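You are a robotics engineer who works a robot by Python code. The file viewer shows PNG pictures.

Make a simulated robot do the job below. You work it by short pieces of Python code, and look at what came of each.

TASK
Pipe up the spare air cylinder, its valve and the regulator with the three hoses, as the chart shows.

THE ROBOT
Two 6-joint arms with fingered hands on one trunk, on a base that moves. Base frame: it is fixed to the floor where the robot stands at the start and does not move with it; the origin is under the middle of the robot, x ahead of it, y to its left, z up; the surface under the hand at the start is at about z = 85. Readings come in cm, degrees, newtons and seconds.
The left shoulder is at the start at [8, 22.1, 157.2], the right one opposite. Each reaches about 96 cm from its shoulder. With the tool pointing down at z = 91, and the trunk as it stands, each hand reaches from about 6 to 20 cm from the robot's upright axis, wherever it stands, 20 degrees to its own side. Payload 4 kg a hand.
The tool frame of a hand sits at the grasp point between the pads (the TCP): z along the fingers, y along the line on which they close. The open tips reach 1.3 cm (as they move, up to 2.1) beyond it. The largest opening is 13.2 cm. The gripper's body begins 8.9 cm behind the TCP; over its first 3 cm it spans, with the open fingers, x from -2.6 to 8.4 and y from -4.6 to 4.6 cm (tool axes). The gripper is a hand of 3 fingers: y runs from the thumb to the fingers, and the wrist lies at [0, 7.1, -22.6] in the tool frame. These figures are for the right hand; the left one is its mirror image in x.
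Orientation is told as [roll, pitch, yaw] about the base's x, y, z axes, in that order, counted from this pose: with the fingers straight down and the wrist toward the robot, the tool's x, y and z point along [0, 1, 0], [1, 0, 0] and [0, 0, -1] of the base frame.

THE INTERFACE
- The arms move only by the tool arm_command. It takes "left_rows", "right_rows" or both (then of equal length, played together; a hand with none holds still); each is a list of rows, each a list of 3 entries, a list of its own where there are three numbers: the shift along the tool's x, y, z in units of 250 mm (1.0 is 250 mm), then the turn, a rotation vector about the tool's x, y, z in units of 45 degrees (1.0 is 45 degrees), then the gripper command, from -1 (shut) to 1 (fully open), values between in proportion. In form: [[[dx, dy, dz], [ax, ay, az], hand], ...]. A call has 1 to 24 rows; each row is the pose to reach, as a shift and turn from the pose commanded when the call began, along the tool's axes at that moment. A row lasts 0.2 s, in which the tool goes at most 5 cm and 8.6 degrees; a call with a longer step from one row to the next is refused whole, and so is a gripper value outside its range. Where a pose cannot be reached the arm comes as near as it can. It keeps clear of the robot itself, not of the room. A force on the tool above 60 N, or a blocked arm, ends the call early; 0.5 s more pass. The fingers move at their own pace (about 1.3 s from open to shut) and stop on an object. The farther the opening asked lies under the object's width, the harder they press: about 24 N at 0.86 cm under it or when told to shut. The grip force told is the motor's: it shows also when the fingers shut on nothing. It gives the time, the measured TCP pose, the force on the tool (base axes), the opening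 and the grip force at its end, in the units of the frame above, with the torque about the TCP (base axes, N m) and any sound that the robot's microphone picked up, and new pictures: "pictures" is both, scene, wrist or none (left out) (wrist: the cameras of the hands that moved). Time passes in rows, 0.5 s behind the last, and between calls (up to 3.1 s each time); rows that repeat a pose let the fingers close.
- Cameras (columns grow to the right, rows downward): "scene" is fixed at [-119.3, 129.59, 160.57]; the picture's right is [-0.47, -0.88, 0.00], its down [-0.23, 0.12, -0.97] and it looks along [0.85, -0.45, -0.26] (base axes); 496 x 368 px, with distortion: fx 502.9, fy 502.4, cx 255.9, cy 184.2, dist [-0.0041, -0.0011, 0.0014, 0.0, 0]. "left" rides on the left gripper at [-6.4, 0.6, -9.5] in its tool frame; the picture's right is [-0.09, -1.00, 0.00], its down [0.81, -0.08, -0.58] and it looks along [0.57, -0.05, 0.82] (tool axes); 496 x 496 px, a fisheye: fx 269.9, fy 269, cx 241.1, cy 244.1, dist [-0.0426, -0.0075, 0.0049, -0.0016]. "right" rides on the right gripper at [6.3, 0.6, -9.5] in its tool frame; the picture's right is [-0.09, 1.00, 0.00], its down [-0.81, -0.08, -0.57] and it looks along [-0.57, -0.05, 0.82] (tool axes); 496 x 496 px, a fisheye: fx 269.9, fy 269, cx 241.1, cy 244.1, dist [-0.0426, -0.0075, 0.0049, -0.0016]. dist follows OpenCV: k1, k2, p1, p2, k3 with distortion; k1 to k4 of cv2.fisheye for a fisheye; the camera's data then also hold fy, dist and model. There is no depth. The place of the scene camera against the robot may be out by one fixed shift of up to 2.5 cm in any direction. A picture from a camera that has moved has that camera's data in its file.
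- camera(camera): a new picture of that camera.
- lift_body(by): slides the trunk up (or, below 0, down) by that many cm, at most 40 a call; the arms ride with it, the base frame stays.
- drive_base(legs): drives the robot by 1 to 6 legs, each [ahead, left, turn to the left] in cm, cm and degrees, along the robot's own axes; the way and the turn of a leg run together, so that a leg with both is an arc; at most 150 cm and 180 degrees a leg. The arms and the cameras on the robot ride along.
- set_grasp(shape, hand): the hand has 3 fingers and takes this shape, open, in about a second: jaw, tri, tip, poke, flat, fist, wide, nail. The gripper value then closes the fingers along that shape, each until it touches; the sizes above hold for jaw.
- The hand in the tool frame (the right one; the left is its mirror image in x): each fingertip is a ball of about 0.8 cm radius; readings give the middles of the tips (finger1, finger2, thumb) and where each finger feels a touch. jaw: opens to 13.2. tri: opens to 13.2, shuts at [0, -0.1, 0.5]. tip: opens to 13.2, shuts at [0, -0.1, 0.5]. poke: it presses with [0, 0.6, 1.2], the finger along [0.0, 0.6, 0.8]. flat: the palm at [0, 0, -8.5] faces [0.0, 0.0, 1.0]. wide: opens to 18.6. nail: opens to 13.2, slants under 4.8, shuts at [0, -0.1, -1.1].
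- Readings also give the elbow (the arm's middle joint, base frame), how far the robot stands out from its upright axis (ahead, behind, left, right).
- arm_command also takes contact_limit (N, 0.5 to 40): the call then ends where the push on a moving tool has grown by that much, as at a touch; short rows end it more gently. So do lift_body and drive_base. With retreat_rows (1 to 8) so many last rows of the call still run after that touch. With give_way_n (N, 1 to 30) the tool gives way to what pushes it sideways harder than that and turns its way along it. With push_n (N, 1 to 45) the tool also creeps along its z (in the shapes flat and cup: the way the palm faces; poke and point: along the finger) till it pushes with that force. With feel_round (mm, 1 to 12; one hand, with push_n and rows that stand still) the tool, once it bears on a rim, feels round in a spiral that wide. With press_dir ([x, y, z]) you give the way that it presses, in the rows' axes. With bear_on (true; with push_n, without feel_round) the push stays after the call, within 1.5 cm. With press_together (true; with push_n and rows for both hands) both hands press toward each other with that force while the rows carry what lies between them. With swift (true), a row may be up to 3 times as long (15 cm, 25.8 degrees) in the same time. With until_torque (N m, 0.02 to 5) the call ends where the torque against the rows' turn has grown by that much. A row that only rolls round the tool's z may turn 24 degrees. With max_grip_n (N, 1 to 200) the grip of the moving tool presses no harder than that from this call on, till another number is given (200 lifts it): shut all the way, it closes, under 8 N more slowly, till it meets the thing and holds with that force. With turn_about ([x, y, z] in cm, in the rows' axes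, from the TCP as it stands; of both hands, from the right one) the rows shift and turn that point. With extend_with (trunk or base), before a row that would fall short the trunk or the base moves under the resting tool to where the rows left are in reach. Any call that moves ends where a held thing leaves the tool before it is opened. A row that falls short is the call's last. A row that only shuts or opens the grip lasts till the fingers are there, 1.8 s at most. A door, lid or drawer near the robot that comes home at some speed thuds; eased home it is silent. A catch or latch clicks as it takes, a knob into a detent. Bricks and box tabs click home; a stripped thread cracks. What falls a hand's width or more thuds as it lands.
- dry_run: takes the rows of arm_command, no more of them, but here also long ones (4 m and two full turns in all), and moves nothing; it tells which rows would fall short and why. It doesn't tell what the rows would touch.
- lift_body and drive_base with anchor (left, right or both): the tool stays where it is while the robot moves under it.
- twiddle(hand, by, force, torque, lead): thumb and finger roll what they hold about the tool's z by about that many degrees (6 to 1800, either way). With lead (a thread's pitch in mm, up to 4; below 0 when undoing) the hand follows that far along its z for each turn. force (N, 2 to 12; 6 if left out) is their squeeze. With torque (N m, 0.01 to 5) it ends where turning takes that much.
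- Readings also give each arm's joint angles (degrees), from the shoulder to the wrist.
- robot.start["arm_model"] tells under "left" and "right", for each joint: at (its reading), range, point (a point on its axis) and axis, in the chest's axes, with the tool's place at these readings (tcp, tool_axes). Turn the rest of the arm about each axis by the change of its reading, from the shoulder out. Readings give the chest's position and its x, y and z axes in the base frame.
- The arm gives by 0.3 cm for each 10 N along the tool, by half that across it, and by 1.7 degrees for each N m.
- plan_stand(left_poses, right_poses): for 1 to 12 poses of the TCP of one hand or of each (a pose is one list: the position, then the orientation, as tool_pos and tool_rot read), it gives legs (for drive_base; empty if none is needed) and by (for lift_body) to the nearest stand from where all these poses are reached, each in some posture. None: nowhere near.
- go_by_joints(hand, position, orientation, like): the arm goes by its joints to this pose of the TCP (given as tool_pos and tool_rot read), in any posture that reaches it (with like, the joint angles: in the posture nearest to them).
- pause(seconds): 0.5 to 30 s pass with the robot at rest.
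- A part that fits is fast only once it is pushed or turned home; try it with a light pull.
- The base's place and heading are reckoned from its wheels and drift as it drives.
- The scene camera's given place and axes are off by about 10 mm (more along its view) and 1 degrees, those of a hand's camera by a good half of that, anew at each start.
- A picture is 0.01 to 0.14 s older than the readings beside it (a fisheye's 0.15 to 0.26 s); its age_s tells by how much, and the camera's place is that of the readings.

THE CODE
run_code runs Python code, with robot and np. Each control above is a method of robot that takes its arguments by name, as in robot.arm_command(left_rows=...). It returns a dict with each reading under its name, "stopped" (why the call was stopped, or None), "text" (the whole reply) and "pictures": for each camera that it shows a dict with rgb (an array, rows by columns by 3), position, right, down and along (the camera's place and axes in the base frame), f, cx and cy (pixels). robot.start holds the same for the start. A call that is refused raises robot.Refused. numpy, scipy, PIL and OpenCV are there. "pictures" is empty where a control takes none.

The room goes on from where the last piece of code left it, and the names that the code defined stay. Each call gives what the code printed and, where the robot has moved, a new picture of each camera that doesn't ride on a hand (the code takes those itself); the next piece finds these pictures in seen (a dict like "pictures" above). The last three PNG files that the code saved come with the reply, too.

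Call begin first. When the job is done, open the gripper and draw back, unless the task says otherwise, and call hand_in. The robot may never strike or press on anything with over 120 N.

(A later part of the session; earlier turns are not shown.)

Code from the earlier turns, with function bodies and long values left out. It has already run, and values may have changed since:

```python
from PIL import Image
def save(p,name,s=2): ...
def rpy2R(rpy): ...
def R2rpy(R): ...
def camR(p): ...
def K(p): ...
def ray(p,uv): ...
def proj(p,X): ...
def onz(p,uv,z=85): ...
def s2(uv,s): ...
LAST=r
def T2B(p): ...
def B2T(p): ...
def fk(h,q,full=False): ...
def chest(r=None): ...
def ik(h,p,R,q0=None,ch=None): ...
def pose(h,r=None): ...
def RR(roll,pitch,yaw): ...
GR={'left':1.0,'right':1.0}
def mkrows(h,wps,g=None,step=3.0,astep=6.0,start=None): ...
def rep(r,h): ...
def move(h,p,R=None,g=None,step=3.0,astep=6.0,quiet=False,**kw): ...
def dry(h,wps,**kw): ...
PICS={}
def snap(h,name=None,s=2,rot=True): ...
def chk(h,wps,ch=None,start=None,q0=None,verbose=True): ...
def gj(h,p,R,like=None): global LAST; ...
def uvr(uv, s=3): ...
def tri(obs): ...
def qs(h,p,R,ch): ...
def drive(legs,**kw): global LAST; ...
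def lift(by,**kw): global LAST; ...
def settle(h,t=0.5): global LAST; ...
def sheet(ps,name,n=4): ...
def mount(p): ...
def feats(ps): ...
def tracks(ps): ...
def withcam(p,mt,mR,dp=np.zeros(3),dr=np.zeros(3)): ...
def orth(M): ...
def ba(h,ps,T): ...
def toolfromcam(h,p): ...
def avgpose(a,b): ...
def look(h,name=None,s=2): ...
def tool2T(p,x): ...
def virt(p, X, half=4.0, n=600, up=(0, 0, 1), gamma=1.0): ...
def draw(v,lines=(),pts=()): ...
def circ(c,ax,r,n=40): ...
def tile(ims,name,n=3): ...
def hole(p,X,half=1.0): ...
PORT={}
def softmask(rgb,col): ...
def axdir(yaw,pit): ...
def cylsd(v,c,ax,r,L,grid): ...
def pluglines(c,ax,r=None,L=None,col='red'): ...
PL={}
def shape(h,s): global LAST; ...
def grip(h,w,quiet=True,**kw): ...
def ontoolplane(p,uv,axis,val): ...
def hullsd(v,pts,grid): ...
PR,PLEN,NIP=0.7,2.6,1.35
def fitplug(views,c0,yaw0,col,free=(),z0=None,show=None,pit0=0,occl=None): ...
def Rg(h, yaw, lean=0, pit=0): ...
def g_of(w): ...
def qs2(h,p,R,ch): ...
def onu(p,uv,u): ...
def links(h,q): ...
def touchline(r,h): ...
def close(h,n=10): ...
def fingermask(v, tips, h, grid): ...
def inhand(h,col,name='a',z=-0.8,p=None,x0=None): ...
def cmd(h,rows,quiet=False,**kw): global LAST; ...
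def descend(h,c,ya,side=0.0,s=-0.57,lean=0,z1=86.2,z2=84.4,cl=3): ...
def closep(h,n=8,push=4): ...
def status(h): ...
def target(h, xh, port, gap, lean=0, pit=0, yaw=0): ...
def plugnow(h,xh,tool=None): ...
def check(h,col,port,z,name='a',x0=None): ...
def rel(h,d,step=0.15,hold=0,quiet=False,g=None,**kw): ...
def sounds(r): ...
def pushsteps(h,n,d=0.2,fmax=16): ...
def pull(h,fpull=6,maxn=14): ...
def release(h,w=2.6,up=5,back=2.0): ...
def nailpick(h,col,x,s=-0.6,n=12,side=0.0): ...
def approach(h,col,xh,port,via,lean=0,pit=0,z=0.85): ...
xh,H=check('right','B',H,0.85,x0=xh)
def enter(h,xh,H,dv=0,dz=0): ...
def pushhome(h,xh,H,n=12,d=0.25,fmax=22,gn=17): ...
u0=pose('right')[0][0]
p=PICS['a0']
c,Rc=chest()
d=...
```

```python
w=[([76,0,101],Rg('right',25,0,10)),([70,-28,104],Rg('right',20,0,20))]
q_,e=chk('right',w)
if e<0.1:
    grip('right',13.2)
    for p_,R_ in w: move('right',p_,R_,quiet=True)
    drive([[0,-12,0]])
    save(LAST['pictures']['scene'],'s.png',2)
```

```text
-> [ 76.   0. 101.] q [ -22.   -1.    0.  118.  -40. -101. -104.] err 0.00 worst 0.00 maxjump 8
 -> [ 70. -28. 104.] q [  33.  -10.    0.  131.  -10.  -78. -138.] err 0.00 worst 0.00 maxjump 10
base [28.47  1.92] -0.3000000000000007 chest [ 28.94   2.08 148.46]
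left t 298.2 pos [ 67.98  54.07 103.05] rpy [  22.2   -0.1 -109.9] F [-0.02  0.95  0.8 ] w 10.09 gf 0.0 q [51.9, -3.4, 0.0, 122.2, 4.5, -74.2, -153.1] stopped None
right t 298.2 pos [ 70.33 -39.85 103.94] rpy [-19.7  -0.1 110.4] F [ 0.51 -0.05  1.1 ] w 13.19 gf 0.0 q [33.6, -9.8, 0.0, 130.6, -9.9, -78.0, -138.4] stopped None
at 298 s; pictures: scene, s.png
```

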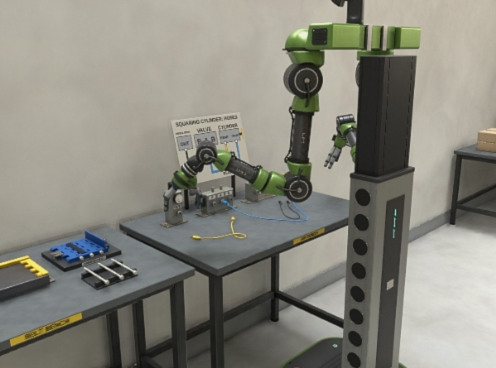

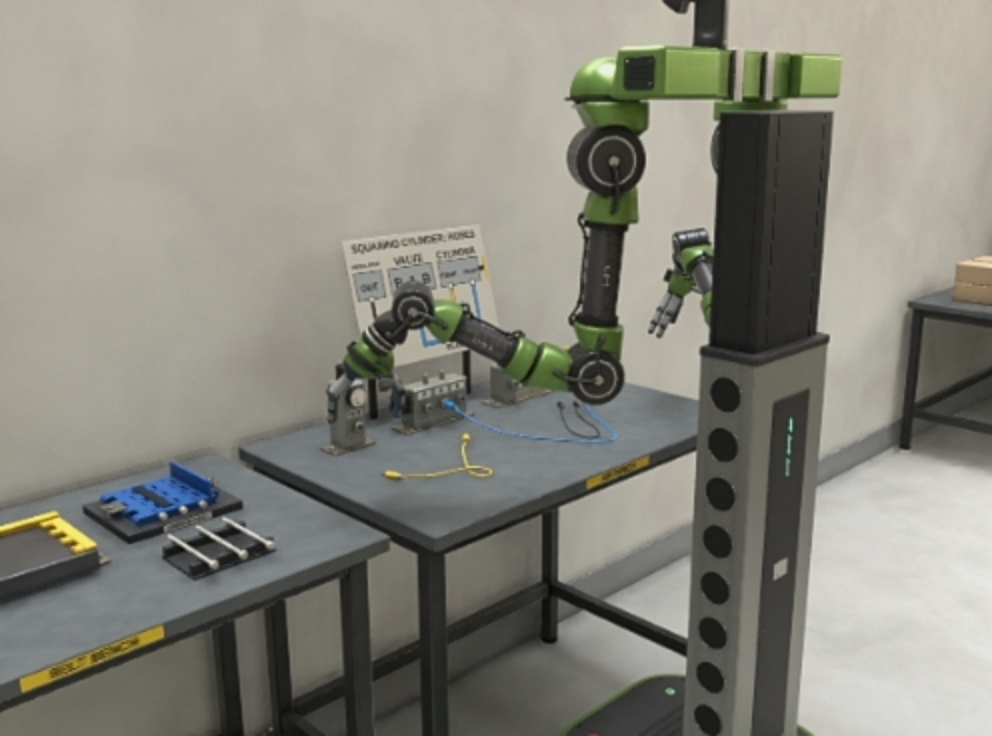

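```python
drive([[2,-7,0.2]],contact_limit=10); print(LAST['stopped']); lift(-2)
shape('left','nail'); grip('left',4.6)
c=PL['Y1'][:3]; ya=PL['Y1'][3]; tp=c-0.6*axdir(ya,0)
w=[([76,30,99],Rg('left',-25,0,12)),([tp[0],tp[1],91],Rg('left',ya))]
q_,e=chk('left',w)
if e<0.1:
    move('left',*w[0],quiet=True); settle('left'); p0_=look('left','o',2)
    move('left',*w[1],quiet=True); settle('left'); p=look('left','a',2)
    for n,pp in [('OUT',p0_),('B',p)]: print(n,onu(pp,hole(pp,PORT[n]),PORT[n][0])-PORT[n])
    sh=[]; x=fitplug([p],c,ya,'Y',z0=85.7,show=sh); print(x); tile(sh,'b.png')
```

```text
base [30.77 -5.16] 0.09999999999999787 chest [ 30.95  -5.14 148.55]
left t 300.6 pos [ 69.85  47.04 102.97] rpy [  22.2   -0.1 -109.8] F [-0.5  -0.26  0.3 ] w 10.09 gf 0.2 q [51.9, -3.4, 0.0, 122.2, 4.5, -74.2, -153.1] stopped None
right t 300.6 pos [ 72.32 -47.11 103.77] rpy [-19.7  -0.1 110.3] F [ 0.19 -0.06 -0.4 ] w 13.19 gf 0.0 q [33.6, -9.8, 0.0, 130.6, -9.9, -78.0, -138.4] stopped None
None
chest [ 30.9   -5.13 146.89]
left t 301.6 pos [ 69.82  46.96 101.14] rpy [  22.2   -0.1 -109.8] F [0.91 0.24 0.1 ] w 10.09 gf 0.1 q [51.9, -3.6, 0.0, 121.9, 4.5, -73.7, -153.1] stopped None
right t 301.6 pos [ 72.39 -47.04 101.82] rpy [-19.7  -0.1 110.4] F [ 1.06 -0.64  0.5 ] w 13.19 gf 0.0 q [33.7, -10.0, 0.0, 130.2, -9.8, -77.4, -138.3] stopped None
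 -> [76. 30. 99.] q [  16.   -7.    0.  123.  -22.  -81. -131.] err 0.00 worst 0.00 maxjump 9
 -> [80.15 18.06 91.  ] q [  -6.   -1.    0.  104.  -33.  -80. -125.] err 0.00 worst 0.00 maxjump 9
OUT [ 0.   -0.11  0.05]
B [0.   0.07 0.13]
[ 80.59  17.8   85.7  -40.85   0.     0.7    2.6 ]
at 309 s; pictures: scene, o.png, a.png, b.png
```

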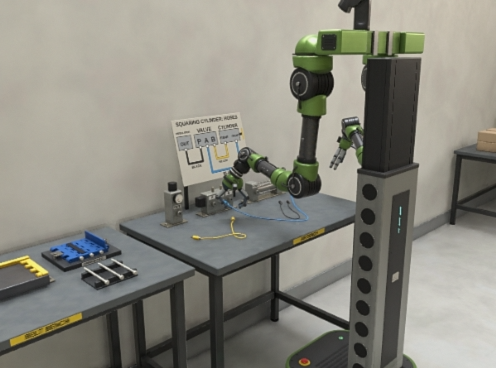

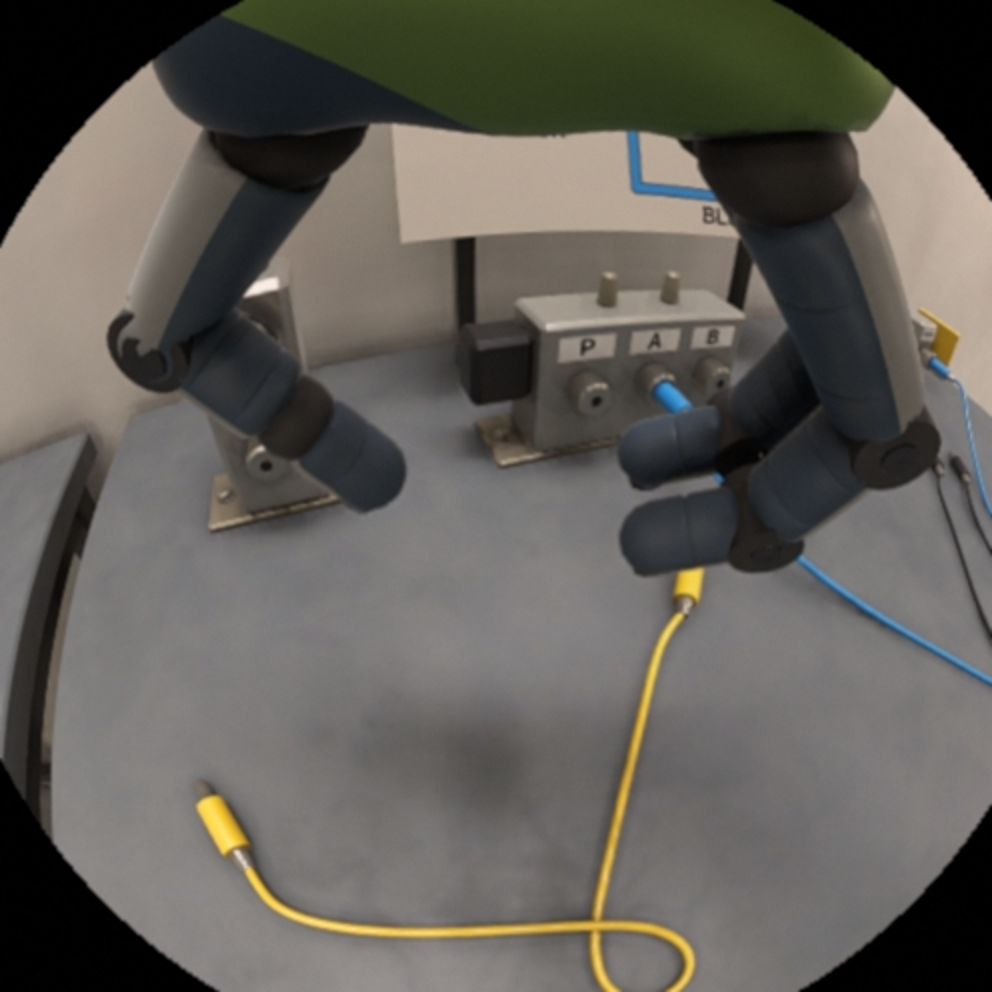

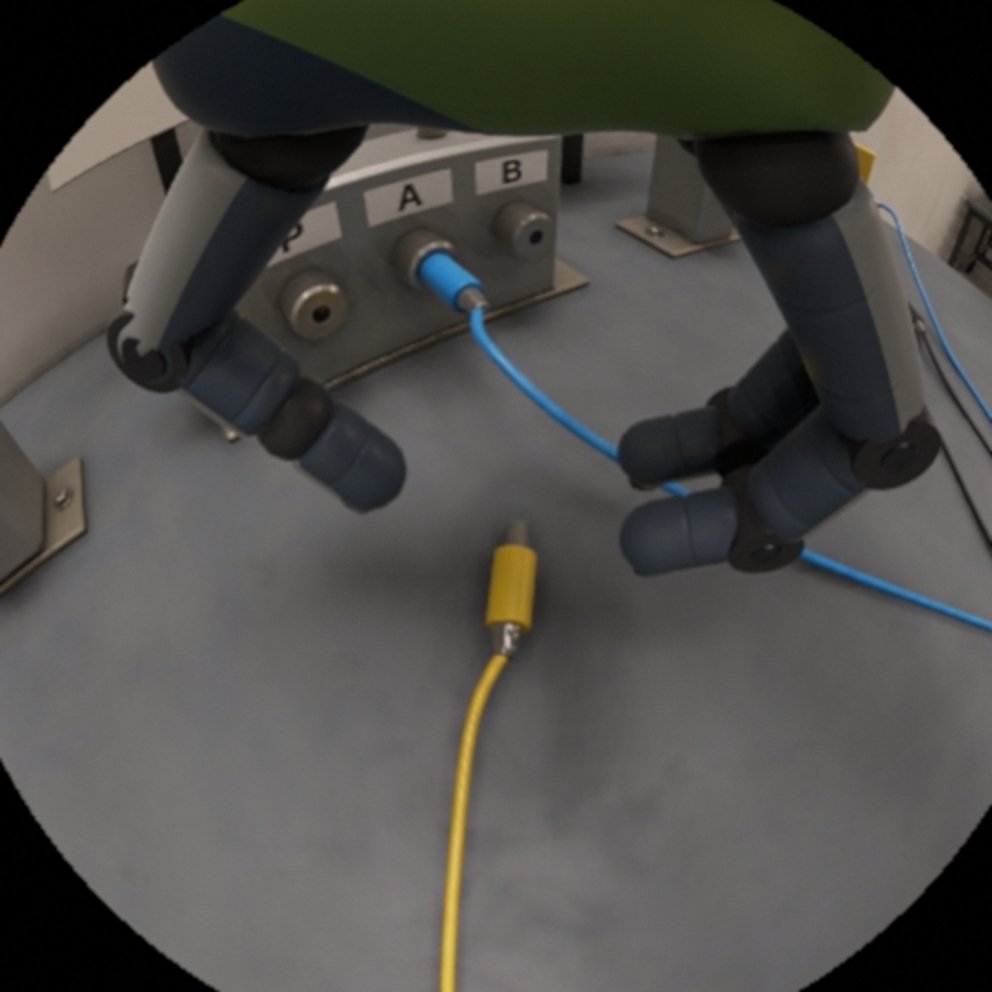

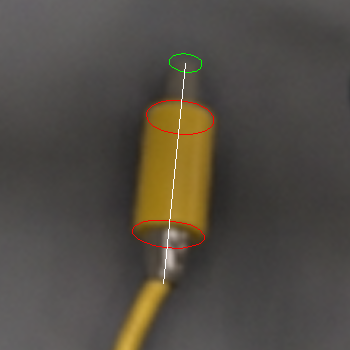

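```python
xh=nailpick('left','Y',x,s=-0.65)
```

```text
STOP left stopped in row 12 (left hand): the force on the tool changed by as much as was asked; the commanded pose now lies on the row's line, as far along as the tool go
down at [79.86 18.23 84.88] aim [80.1  18.22 85.7 ] ['left_touch: [-, -, [-0.33, -2.13, -0.02]]'] [0.49, 0.15, 0.88] [[-1.14, 2.06, -0.97], [1.21, 2.17, -0.99], [-0.04, -2.22, -1.18]]
plug [ 80.38  17.78  85.7  -40.89] in hand [ 0.68 -0.02  0.87]
pos [80.11 18.23 84.78] w 0.9 gf 7.7 ['left_touch: [[-1.04, 0.49, -1.02], [1.1, 0.69, -1.01], [0.03, -0.64, -1.19]]'] [[-1.19, 1.11, -1.06], [1.22, 1.17, -1.06], [0.01, -1.24, -1.23]]
pos [79.98 18.2  85.38] F [-0.01  0.06 -0.08] w 0.85 gf 11.6 ['left_touch: [[-1.14, 0.55, -0.99], [1.11, 0.76, -1.0], [-0.01, -0.61, -1.09]]'] [[-1.19, 1.11, -1.06], [1.27, 1.3, -1.05], [0.0, -1.22, -1.29]]
z 0.9200000000000159 0.867615378358471 xh [ 0.71 -0.06  0.85  3.46  0.  ]
at 322 s; pictures: scene, a0.png, a.png, b.png
```

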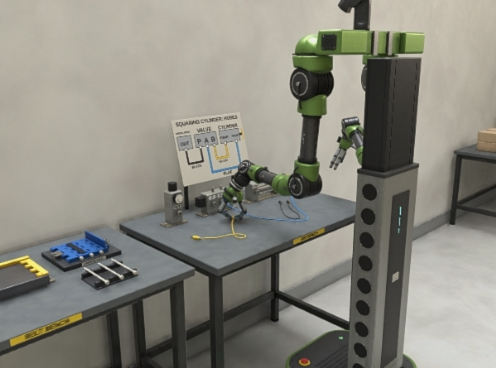

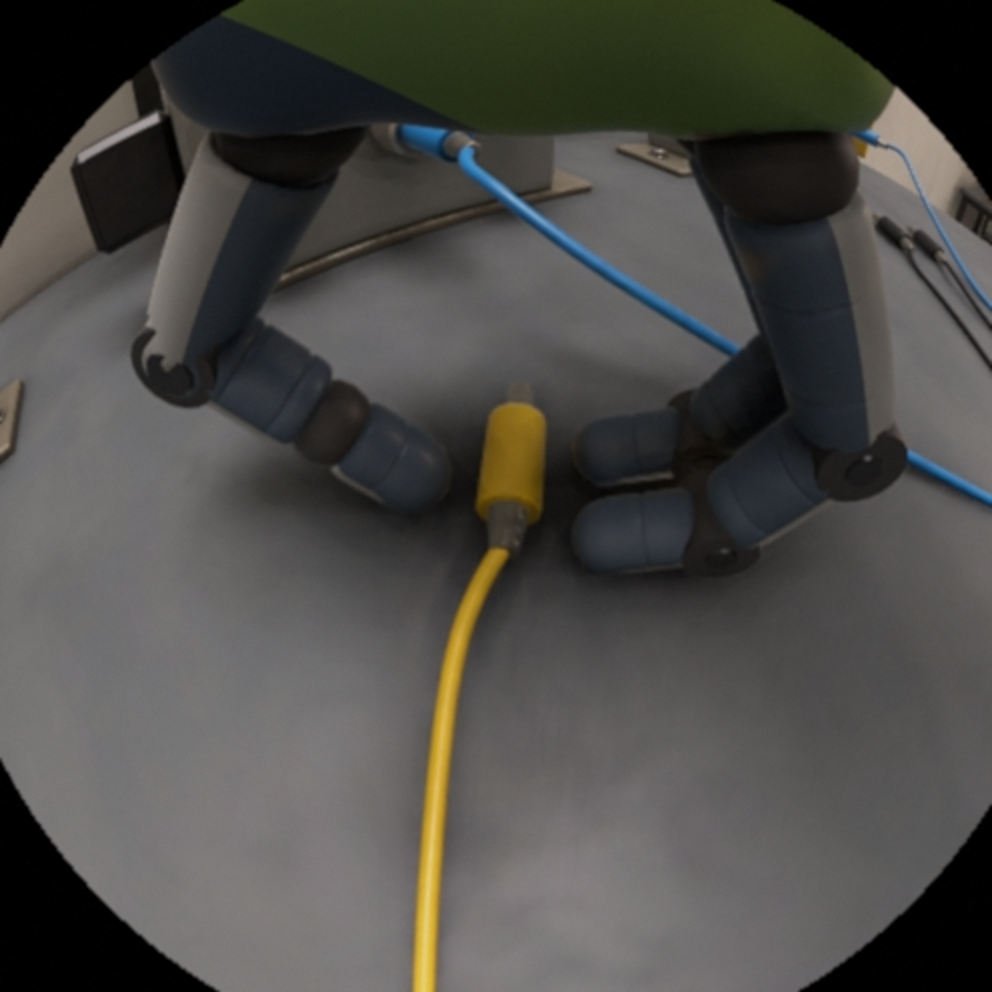

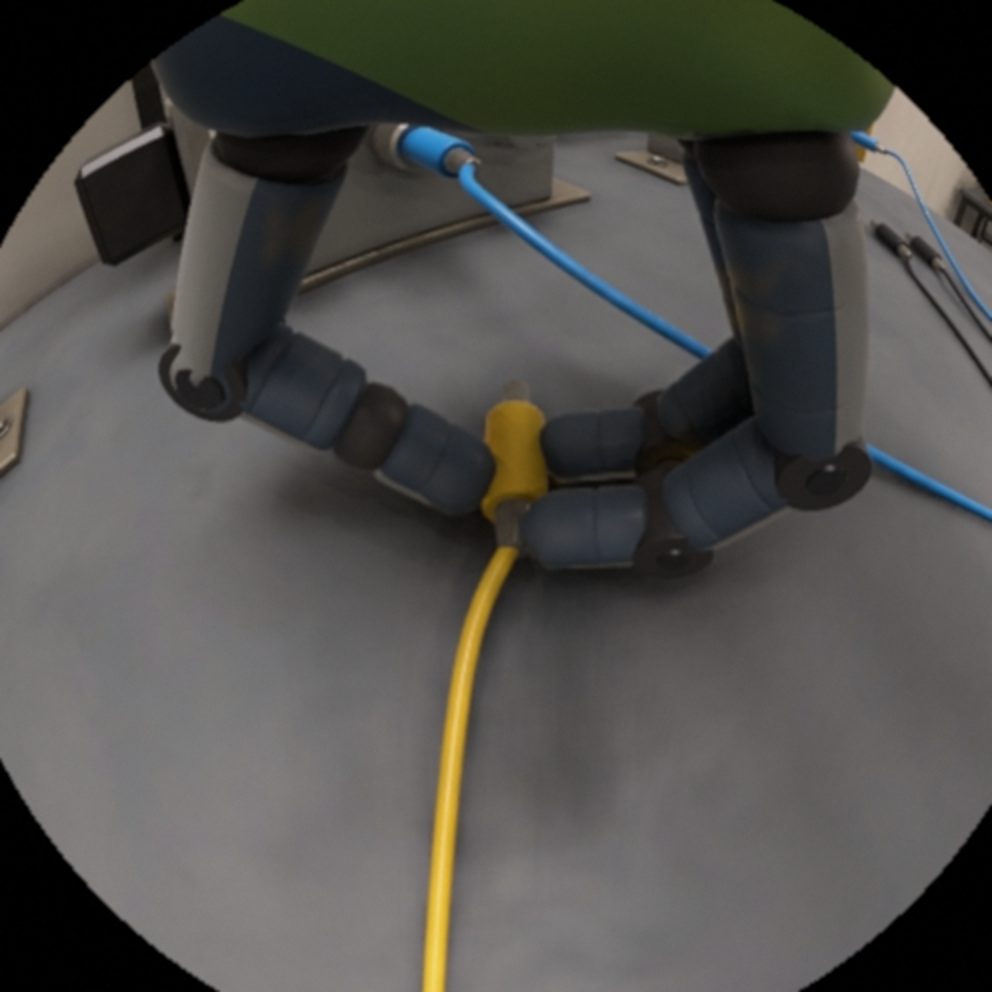

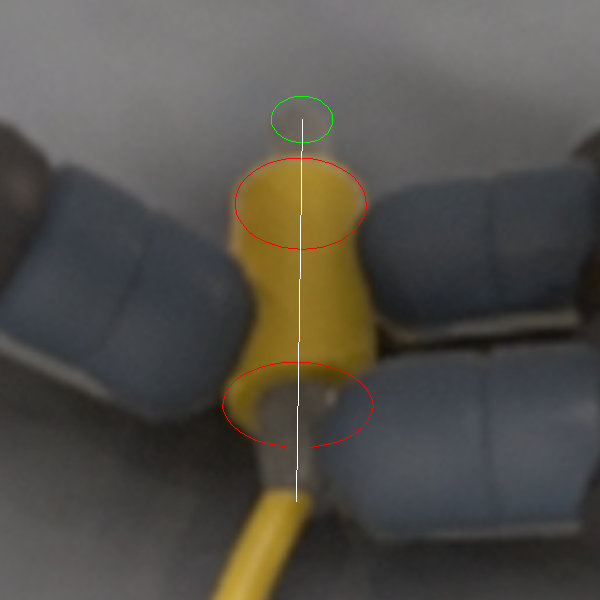

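```python
xh[3]=3.0
xh,H=approach('left','Y',xh,PORT['B']+[0,.05,.03],[([79,15,93],Rg('left',-30)),([81,8.7,93],Rg('left',-5,3,0))],lean=3,z=0.87)
```

```text
-> [79.98 18.2  88.38] q [  -6.   -2.    0.  101.  -32.  -75. -124.] err 0.00 worst 0.00 maxjump 4
 -> [79. 15. 93.] q [ -12.    0.    0.  106.  -38.  -92. -114.] err 0.00 worst 0.00 maxjump 8
 -> [81.   8.7 93. ] q [ -21.   11.    0.   93.  -44. -111.  -88.] err 0.00 worst 0.00 maxjump 9
 -> [84.23  8.89 89.68] q [ -20.   16.    0.   81.  -43. -106.  -82.] err 0.00 worst 0.00 maxjump 12
 -> [86.73  8.89 89.68] q [ -19.   19.    0.   75.  -42. -104.  -82.] err 0.00 worst 0.00 maxjump 12
 -> [90.03  8.89 89.68] q [ -17.   25.    0.   67.  -42. -101.  -81.] err 0.00 worst 0.00 maxjump 12
pos [86.65  8.92 89.57] F [ 0.24 -0.13 -0.33] w 0.85 gf 11.5 ['left_touch: [[-1.08, 0.52, -1.03], [1.11, 0.73, -0.99], [-0.03, -0.6, -1.11]]'] [[-1.19, 1.11, -1.06], [1.27, 1.3, -1.05], [0.0, -1.22, -1.29]]
inhand [ 0.72 -0.09  0.85  5.09  0.  ] tip [89.96  8.91 90.35] axis [2.   0.25] hole [91.59  8.57 90.53] hole-tip [ 1.63 -0.34  0.18]
at 330 s; pictures: scene, a.png, b.png
```

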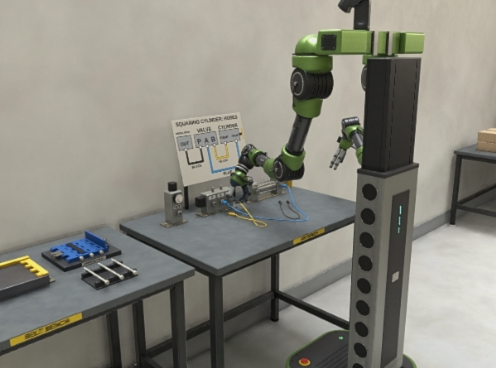

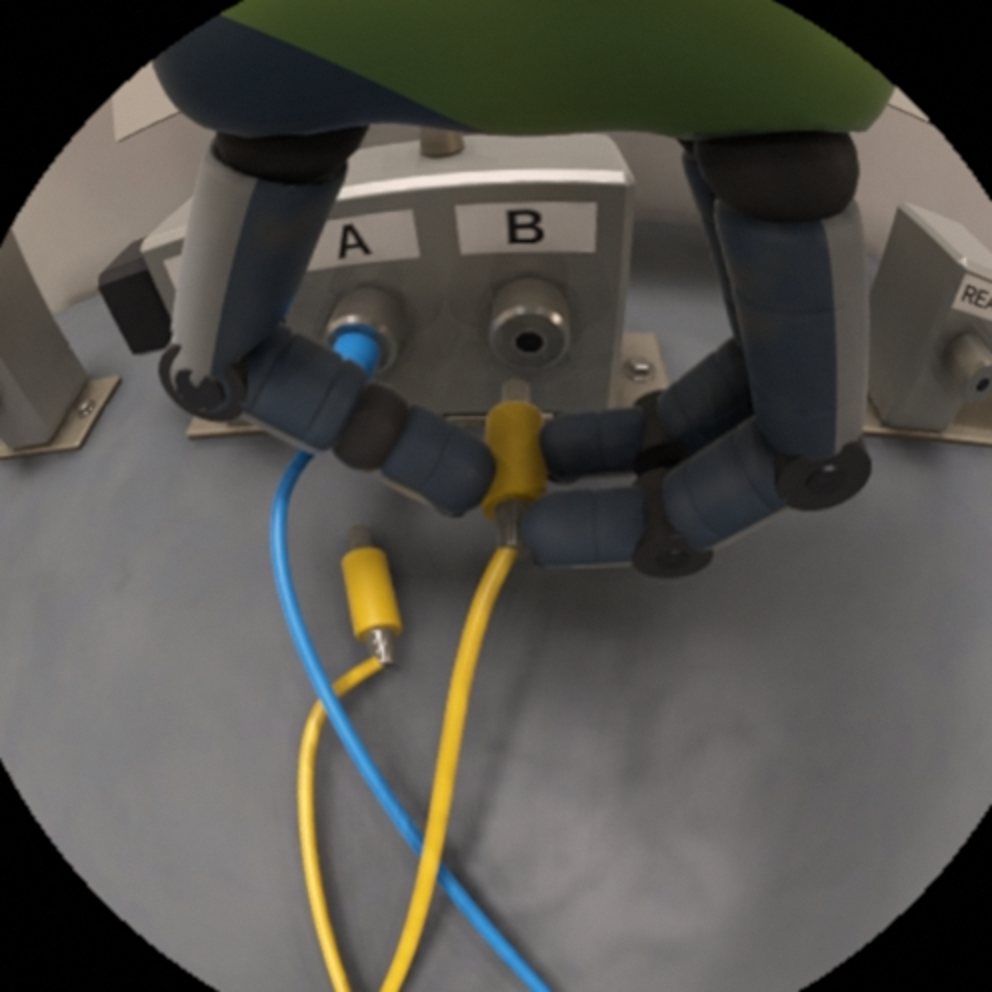

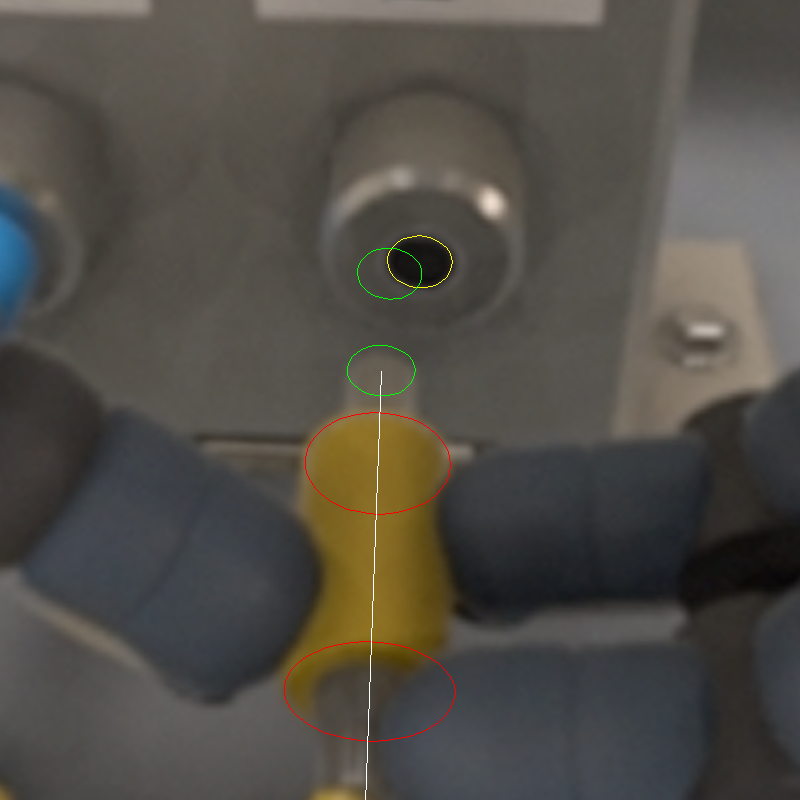

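```python
w=[([64,-22,101],Rg('right',55,0,15))]
q_,e=chk('right',w); print(links('right',q_)); print(links('left',LAST['left_joint angles']))
if e<0.1:
    move('right',*w[0],quiet=True); settle('right'); pr_=look('right','r',2)
    draw(virt(pr_,[76,13,86],16,900)).save('b.png')
sc=robot.camera(camera='scene')['pictures']['scene']
Image.fromarray(np.asarray(sc['rgb']).astype(np.uint8)).crop((190,185,320,245)).resize((1040,480),Image.BICUBIC).save('s.png')
```

```text
-> [ 64. -22. 101.] q [ -16.  -31.    0.  144.  -23.  -78. -126.] err 0.00 worst 0.00 maxjump 12
[[ 38.5  -27.54 146.65]
 [ 23.37 -31.88 112.4 ]
 [ 34.44 -28.66 113.37]
 [ 54.86 -22.74 122.8 ]
 [ 59.34 -24.17 117.61]
 [ 64.   -22.   101.  ]]
[[ 38.42  16.62 146.75]
 [ 53.23  11.64 112.45]
 [ 63.87   8.01 109.66]
 [ 85.78   0.5  111.77]
 [ 86.05   5.29 106.67]
 [ 86.27   8.83  89.65]]
at 333 s; pictures: scene, r.png, b.png, s.png
```

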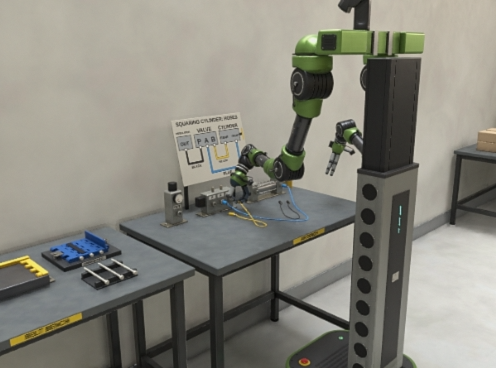

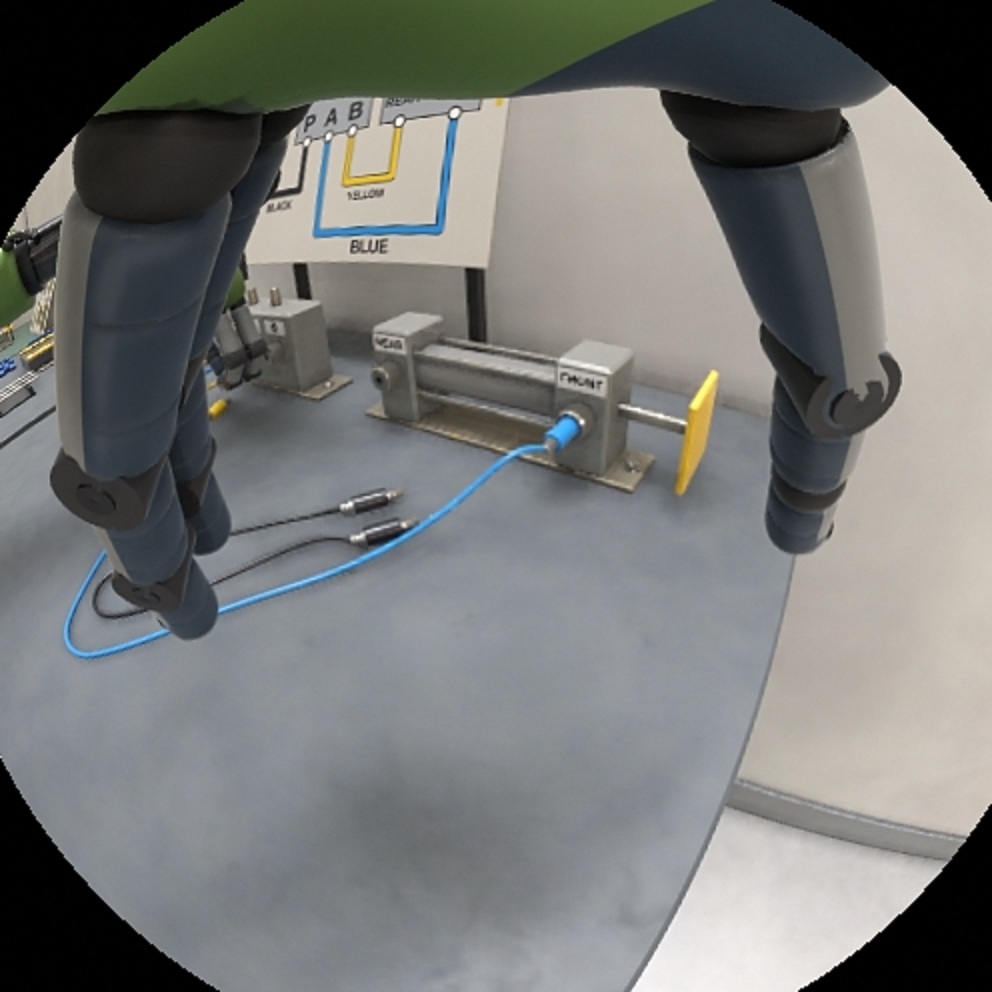

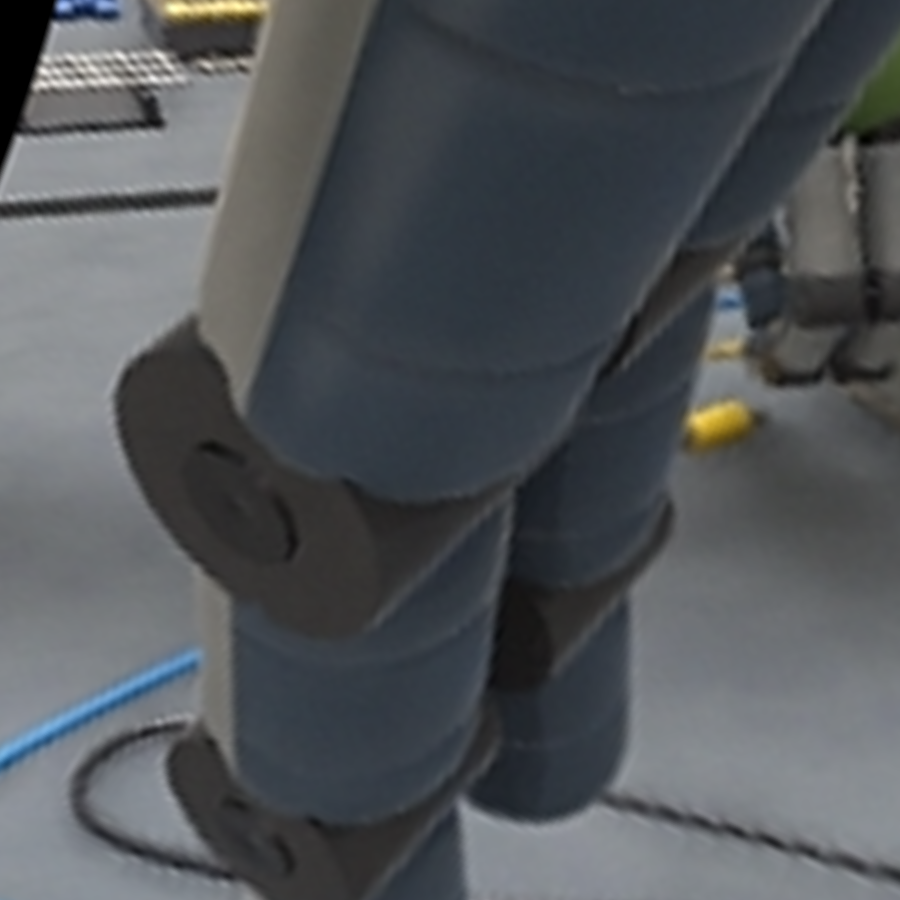

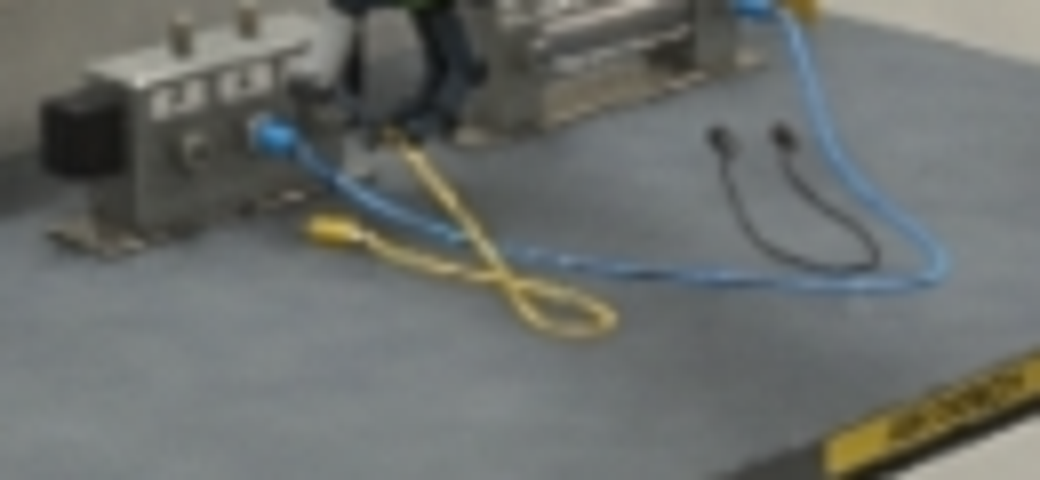

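```python
rep(LAST,'right')
SKIP=['time','left_','right_','trunk','robot x','stands','chest','left joints allow','right joints allow']
def cmd(h,rows,quiet=False,**kw):
    global LAST
    r=robot.arm_command(**{h+'_rows':rows},**kw); LAST=r; GR[h]=rows[-1][2]
    if not quiet: rep(r,h)
    else:
        for l in r['text'].split('\n'):
            if l.strip() and not any(l.startswith(k) for k in SKIP): print('  >>',l[:200])
    return r
c,Rc=chest(); ch=(c+[0,0,10],Rc)
st=(np.array([78,14,106.]),Rg('left',0,0,10))
w=[([76,30,110],Rg('left',20,0,35)),([76,40,120],Rg('left',30,0,55)),([79,34,130],Rg('left',20,0,70)),([80,24,139],Rg('left',0,0,80)),([80,0,139],Rg('left',-10,0,80)),([78,0,130],Rg('left',-10,0,70)),([70,2,118],Rg('left',-20,0,50)),([72,6,104],Rg('left',-15,0,25))]
q,e=ik('left',*st,ch=ch); print(q,e)
chk('left',w,ch=ch,start=st,q0=q)
```

```text
right t 332.9 pos [ 68.68 -35.88 101.55] rpy [-17.8   0.1 125.5] F [-0.12 -0.38 -0.7 ] w 13.19 gf 0.1 q [18.8, -22.8, 0.0, 140.0, -11.1, -75.3, -139.1] stopped None
  >> left_mean force: [0.05, -0.08, -0.34]
  >> left_touch: [[-1.12, 0.5, -0.95], [1.17, 0.68, -1.04], [0.03, -0.61, -1.1]]
  >> right_mean force: [-0.31, 0.04, -0.21]
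[ -15.45   -0.04    0.    111.45  -43.5  -108.37  -86.5 ] 4.375978505032895e-12
 -> [ 76.  30. 110.] q [  4. -14.   0. 125. -47. -90. -71.] err 0.00 worst 0.00 maxjump 6
 -> [ 76.  40. 120.] q [ 17. -14.   0. 133. -51. -79. -65.] err 0.00 worst 0.00 maxjump 6
 -> [ 79.  34. 130.] q [  8. -15.   0. 143. -54. -73. -62.] err 0.00 worst 0.00 maxjump 6
 -> [ 80.  24. 139.] q [ -1. -14.   0. 147. -50. -62. -61.] err 3.67 worst 3.67 maxjump 6
 -> [ 80.   0. 139.] q [-47.  -2.   0. 142. -75. -88. -58.] err 0.00 worst 3.67 maxjump 12
 -> [ 78.   0. 130.] q [-49.  -9.   0. 138. -72. -92. -53.] err 0.00 worst 3.67 maxjump 12
 -> [ 70.   2. 118.] q [-50. -25.   0. 141. -58. -93. -56.] err 0.00 worst 3.67 maxjump 12
 -> [ 72.   6. 104.] q [-34. -16.   0. 121. -45. -94. -70.] err 0.00 worst 3.67 maxjump 12
at 333 s; pictures: none, as the robot has not moved
```

```python
b=PICS['v2']
yl=[(975,807),(940,823),(900,858),(830,930),(760,997),(700,1040),(672,1075),(668,1110),(690,1138),(725,1147),(765,1135),(810,1090),(850,1040),(900,965),(950,905),(1000,865),(1040,853)]
X=onz(b,uvr(yl),85.3); print('yellow',np.linalg.norm(np.diff(X,axis=0),axis=1).sum())
a=PICS['v1']
kl=[(1003,1090),(960,1130),(900,1215),(840,1305),(800,1380),(787,1430),(800,1470),(850,1486),(905,1465),(955,1400),(990,1310),(1010,1210),(1040,1140),(1075,1108)]
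X=onz(a,uvr(kl),85.3); print('black',np.linalg.norm(np.diff(X,axis=0),axis=1).sum())
ch=(c+[-8,0,10],Rc)
st=(np.array([76,14,106.]),Rg('left',0,0,10))
w=[([74,30,110],Rg('left',20,0,35)),([74,40,120],Rg('left',30,0,55)),([76,34,130],Rg('left',20,0,70)),([78,24,140],Rg('left',0,0,80)),([79,0,140],Rg('left',-10,0,80)),([76,0,130],Rg('left',-10,0,70)),([66,2,118],Rg('left',-20,0,50)),([70,6,104],Rg('left',-15,0,25))]
q,e=ik('left',*st,ch=ch); print(q,e)
chk('left',w,ch=ch,start=st,q0=q)
```

```text
yellow 43.671804525584875
black 46.66582072182184
[ -13.32    8.55    0.    101.15  -42.84 -105.76  -86.79] 1.0392396607292999e-12
 -> [ 74.  30. 110.] q [  4.  -5.   0. 117. -48. -91. -71.] err 0.00 worst 0.00 maxjump 6
 -> [ 74.  40. 120.] q [ 14.  -5.   0. 125. -53. -81. -64.] err 0.00 worst 0.00 maxjump 6
 -> [ 76.  34. 130.] q [  7.  -7.   0. 136. -55. -75. -62.] err 0.00 worst 0.00 maxjump 6
 -> [ 78.  24. 140.] q [  0.  -3.   0. 146. -43. -69. -72.] err 0.00 worst 0.00 maxjump 6
 -> [ 79.   0. 140.] q [-38.   6.   0. 135. -68. -83. -60.] err 0.00 worst 0.00 maxjump 9
 -> [ 76.   0. 130.] q [-40.  -3.   0. 132. -67. -86. -55.] err 0.00 worst 0.00 maxjump 9
 -> [ 66.   2. 118.] q [-42. -20.   0. 137. -55. -88. -62.] err 0.00 worst 0.00 maxjump 9
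 -> [ 70.   6. 104.] q [-28.  -8.   0. 114. -44. -91. -75.] err 0.00 worst 0.00 maxjump 9
at 333 s; pictures: none, as the robot has not moved
```

```python
rel('left',[-2,0,2.5],step=0.8,quiet=True)
drive([[-8,0,0]]); lift(10)
w=[([72,-36,110],Rg('right',75,0,25))]
q_,e=chk('right',w); print(links('right',q_))
if e<0.1: move('right',*w[0],quiet=True)
settle('right'); print(pose('right')[0],R2rpy(pose('right')[1])); look('right','r',2)
def scenecrop(name='s.png',box=(170,110,350,250),s=5):
    sc=robot.camera(camera='scene')['pictures']['scene']
    Image.fromarray(np.asarray(sc['rgb']).astype(np.uint8)).crop(box).resize(((box[2]-box[0])*s,(box[3]-box[1])*s),Image.BICUBIC).save(name)
scenecrop()
```

```text
base [22.55 -5.21] 0.09999999999999787 chest [ 23.29  -5.25 146.73]
left t 336.5 pos [76.96  8.94 92.03] rpy [ -0.2   3.  -93.1] F [ 0.27 -0.82 -0.1 ] w 0.85 gf 11.9 q [-19.7, 15.8, 0.0, 84.8, -43.8, -108.9, -85.2] stopped None
  >> left_touch: [[-1.08, 0.45, -1.06], [1.1, 0.65, -0.97], [0.03, -0.63, -1.06]]
  >> the right forearm leant on something, up to 10 N
right t 336.5 pos [ 60.89 -35.99 101.42] rpy [-17.7   0.  125.5] F [0.21 0.35 0.  ] w 13.19 gf 0.0 q [18.8, -22.8, 0.0, 140.0, -11.1, -75.3, -139.1] stopped None
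  >> left_touch: [[-1.08, 0.45, -1.06], [1.1, 0.65, -0.97], [0.03, -0.63, -1.06]]
  >> the right forearm leant on something, up to 10 N
chest [ 23.    -5.31 156.77]
left t 338.5 pos [ 76.73   8.95 101.97] rpy [  0.    3.1 -93.1] F [0.09 0.29 0.  ] w 0.85 gf 11.9 q [-19.7, 15.8, 0.0, 84.7, -43.8, -108.8, -85.1] stopped None
  >> left_touch: [[-1.06, 0.48, -0.98], [1.08, 0.62, -0.95], [0.05, -0.58, -1.15]]
right t 338.5 pos [ 60.8  -35.84 111.47] rpy [-17.8   0.1 125.5] F [0.68 0.84 0.  ] w 13.19 gf 0.1 q [18.7, -22.7, 0.0, 139.8, -11.2, -75.2, -139.0] stopped None
  >> left_touch: [[-1.06, 0.48, -0.98], [1.08, 0.62, -0.95], [0.05, -0.58, -1.15]]
 -> [ 72. -36. 110.] q [  23.   -1.    0.  118.   22.  -78. -172.] err 2.61 worst 2.61 maxjump 9
[[ 30.6  -27.65 156.75]
 [ 33.75 -28.89 119.21]
 [ 44.3  -33.38 120.81]
 [ 63.34 -41.52 131.38]
 [ 68.19 -40.8  126.38]
 [ 72.48 -34.71 110.67]]
[ 60.77 -35.88 111.49] [-17.8   0.1 125.5]
at 339 s; pictures: scene, r.png, s.png
```

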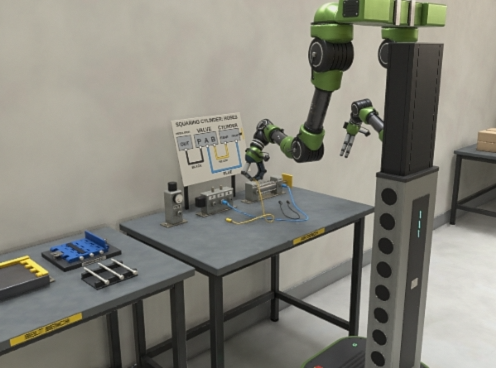

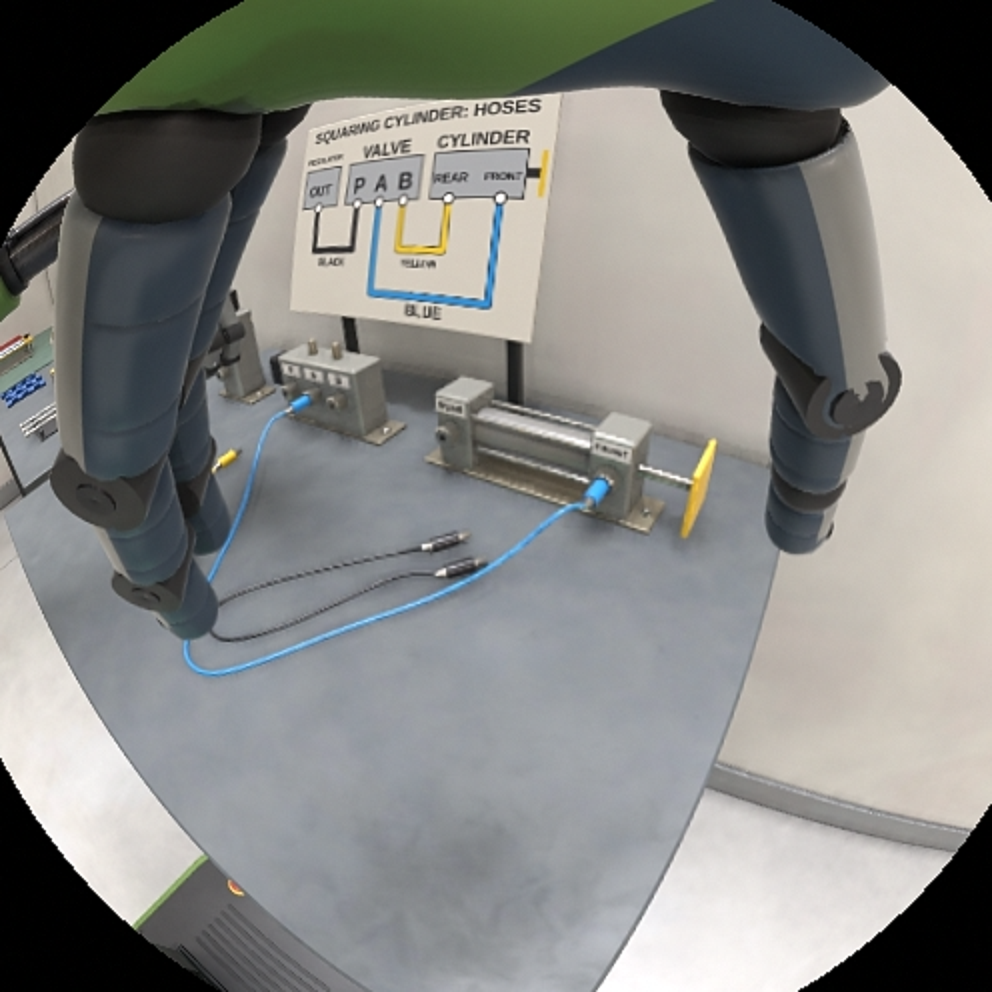

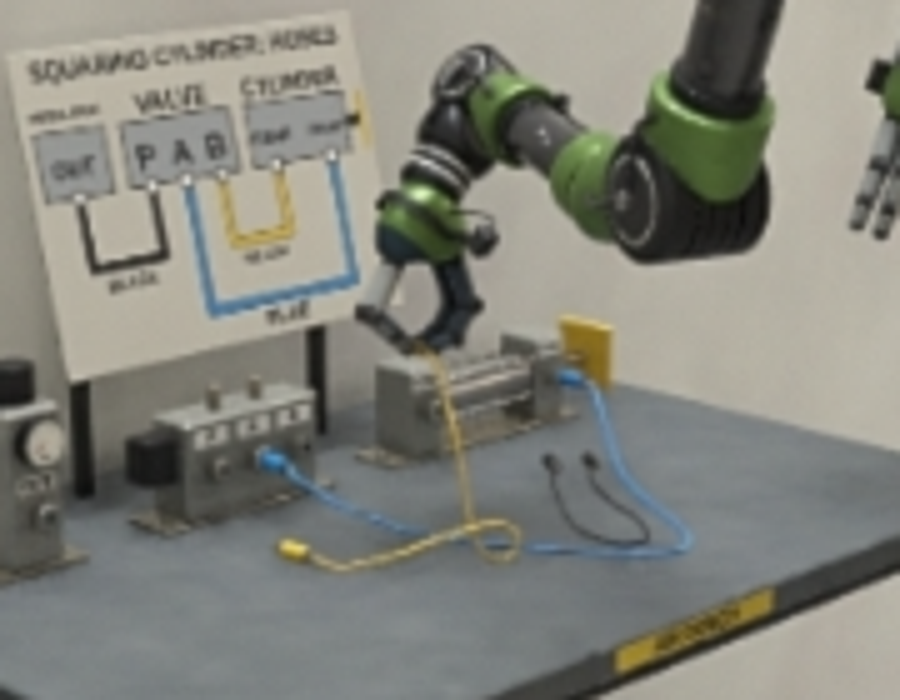

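```python
print(B2T(LAST['right_elbow']))
w=[([72,-36,110],Rg('right',40,0,18)),([76,-32,108],Rg('right',68,0,15))]
q_,e=chk('right',w); print(links('right',q_))
if e<0.1:
    for p_,R_ in w: move('right',p_,R_,quiet=True)
settle('right'); print(pose('right')[0],R2rpy(pose('right')[1]),B2T(LAST['right_elbow'])); look('right','r',2); look('left','a',2)
```

```text
[ 20.32 -23.81 120.61]
 -> [ 72. -36. 110.] q [  13.   -5.    0.  123.  -12.  -76. -138.] err 0.00 worst 0.00 maxjump 6
 -> [ 76. -32. 108.] q [  11.    1.    0.  113.    4.  -72. -163.] err 0.00 worst 0.00 maxjump 9
[[ 30.62 -27.66 156.73]
 [ 35.11 -28.44 119.31]
 [ 46.42 -30.67 120.31]
 [ 67.26 -34.78 129.8 ]
 [ 71.95 -35.17 124.61]
 [ 76.   -32.   108.  ]]
[ 75.99 -31.91 108.02] [-14.8   0.1 157.9] [ 35.21 -28.03 119.1 ]
at 343 s; pictures: scene, r.png, a.png
```

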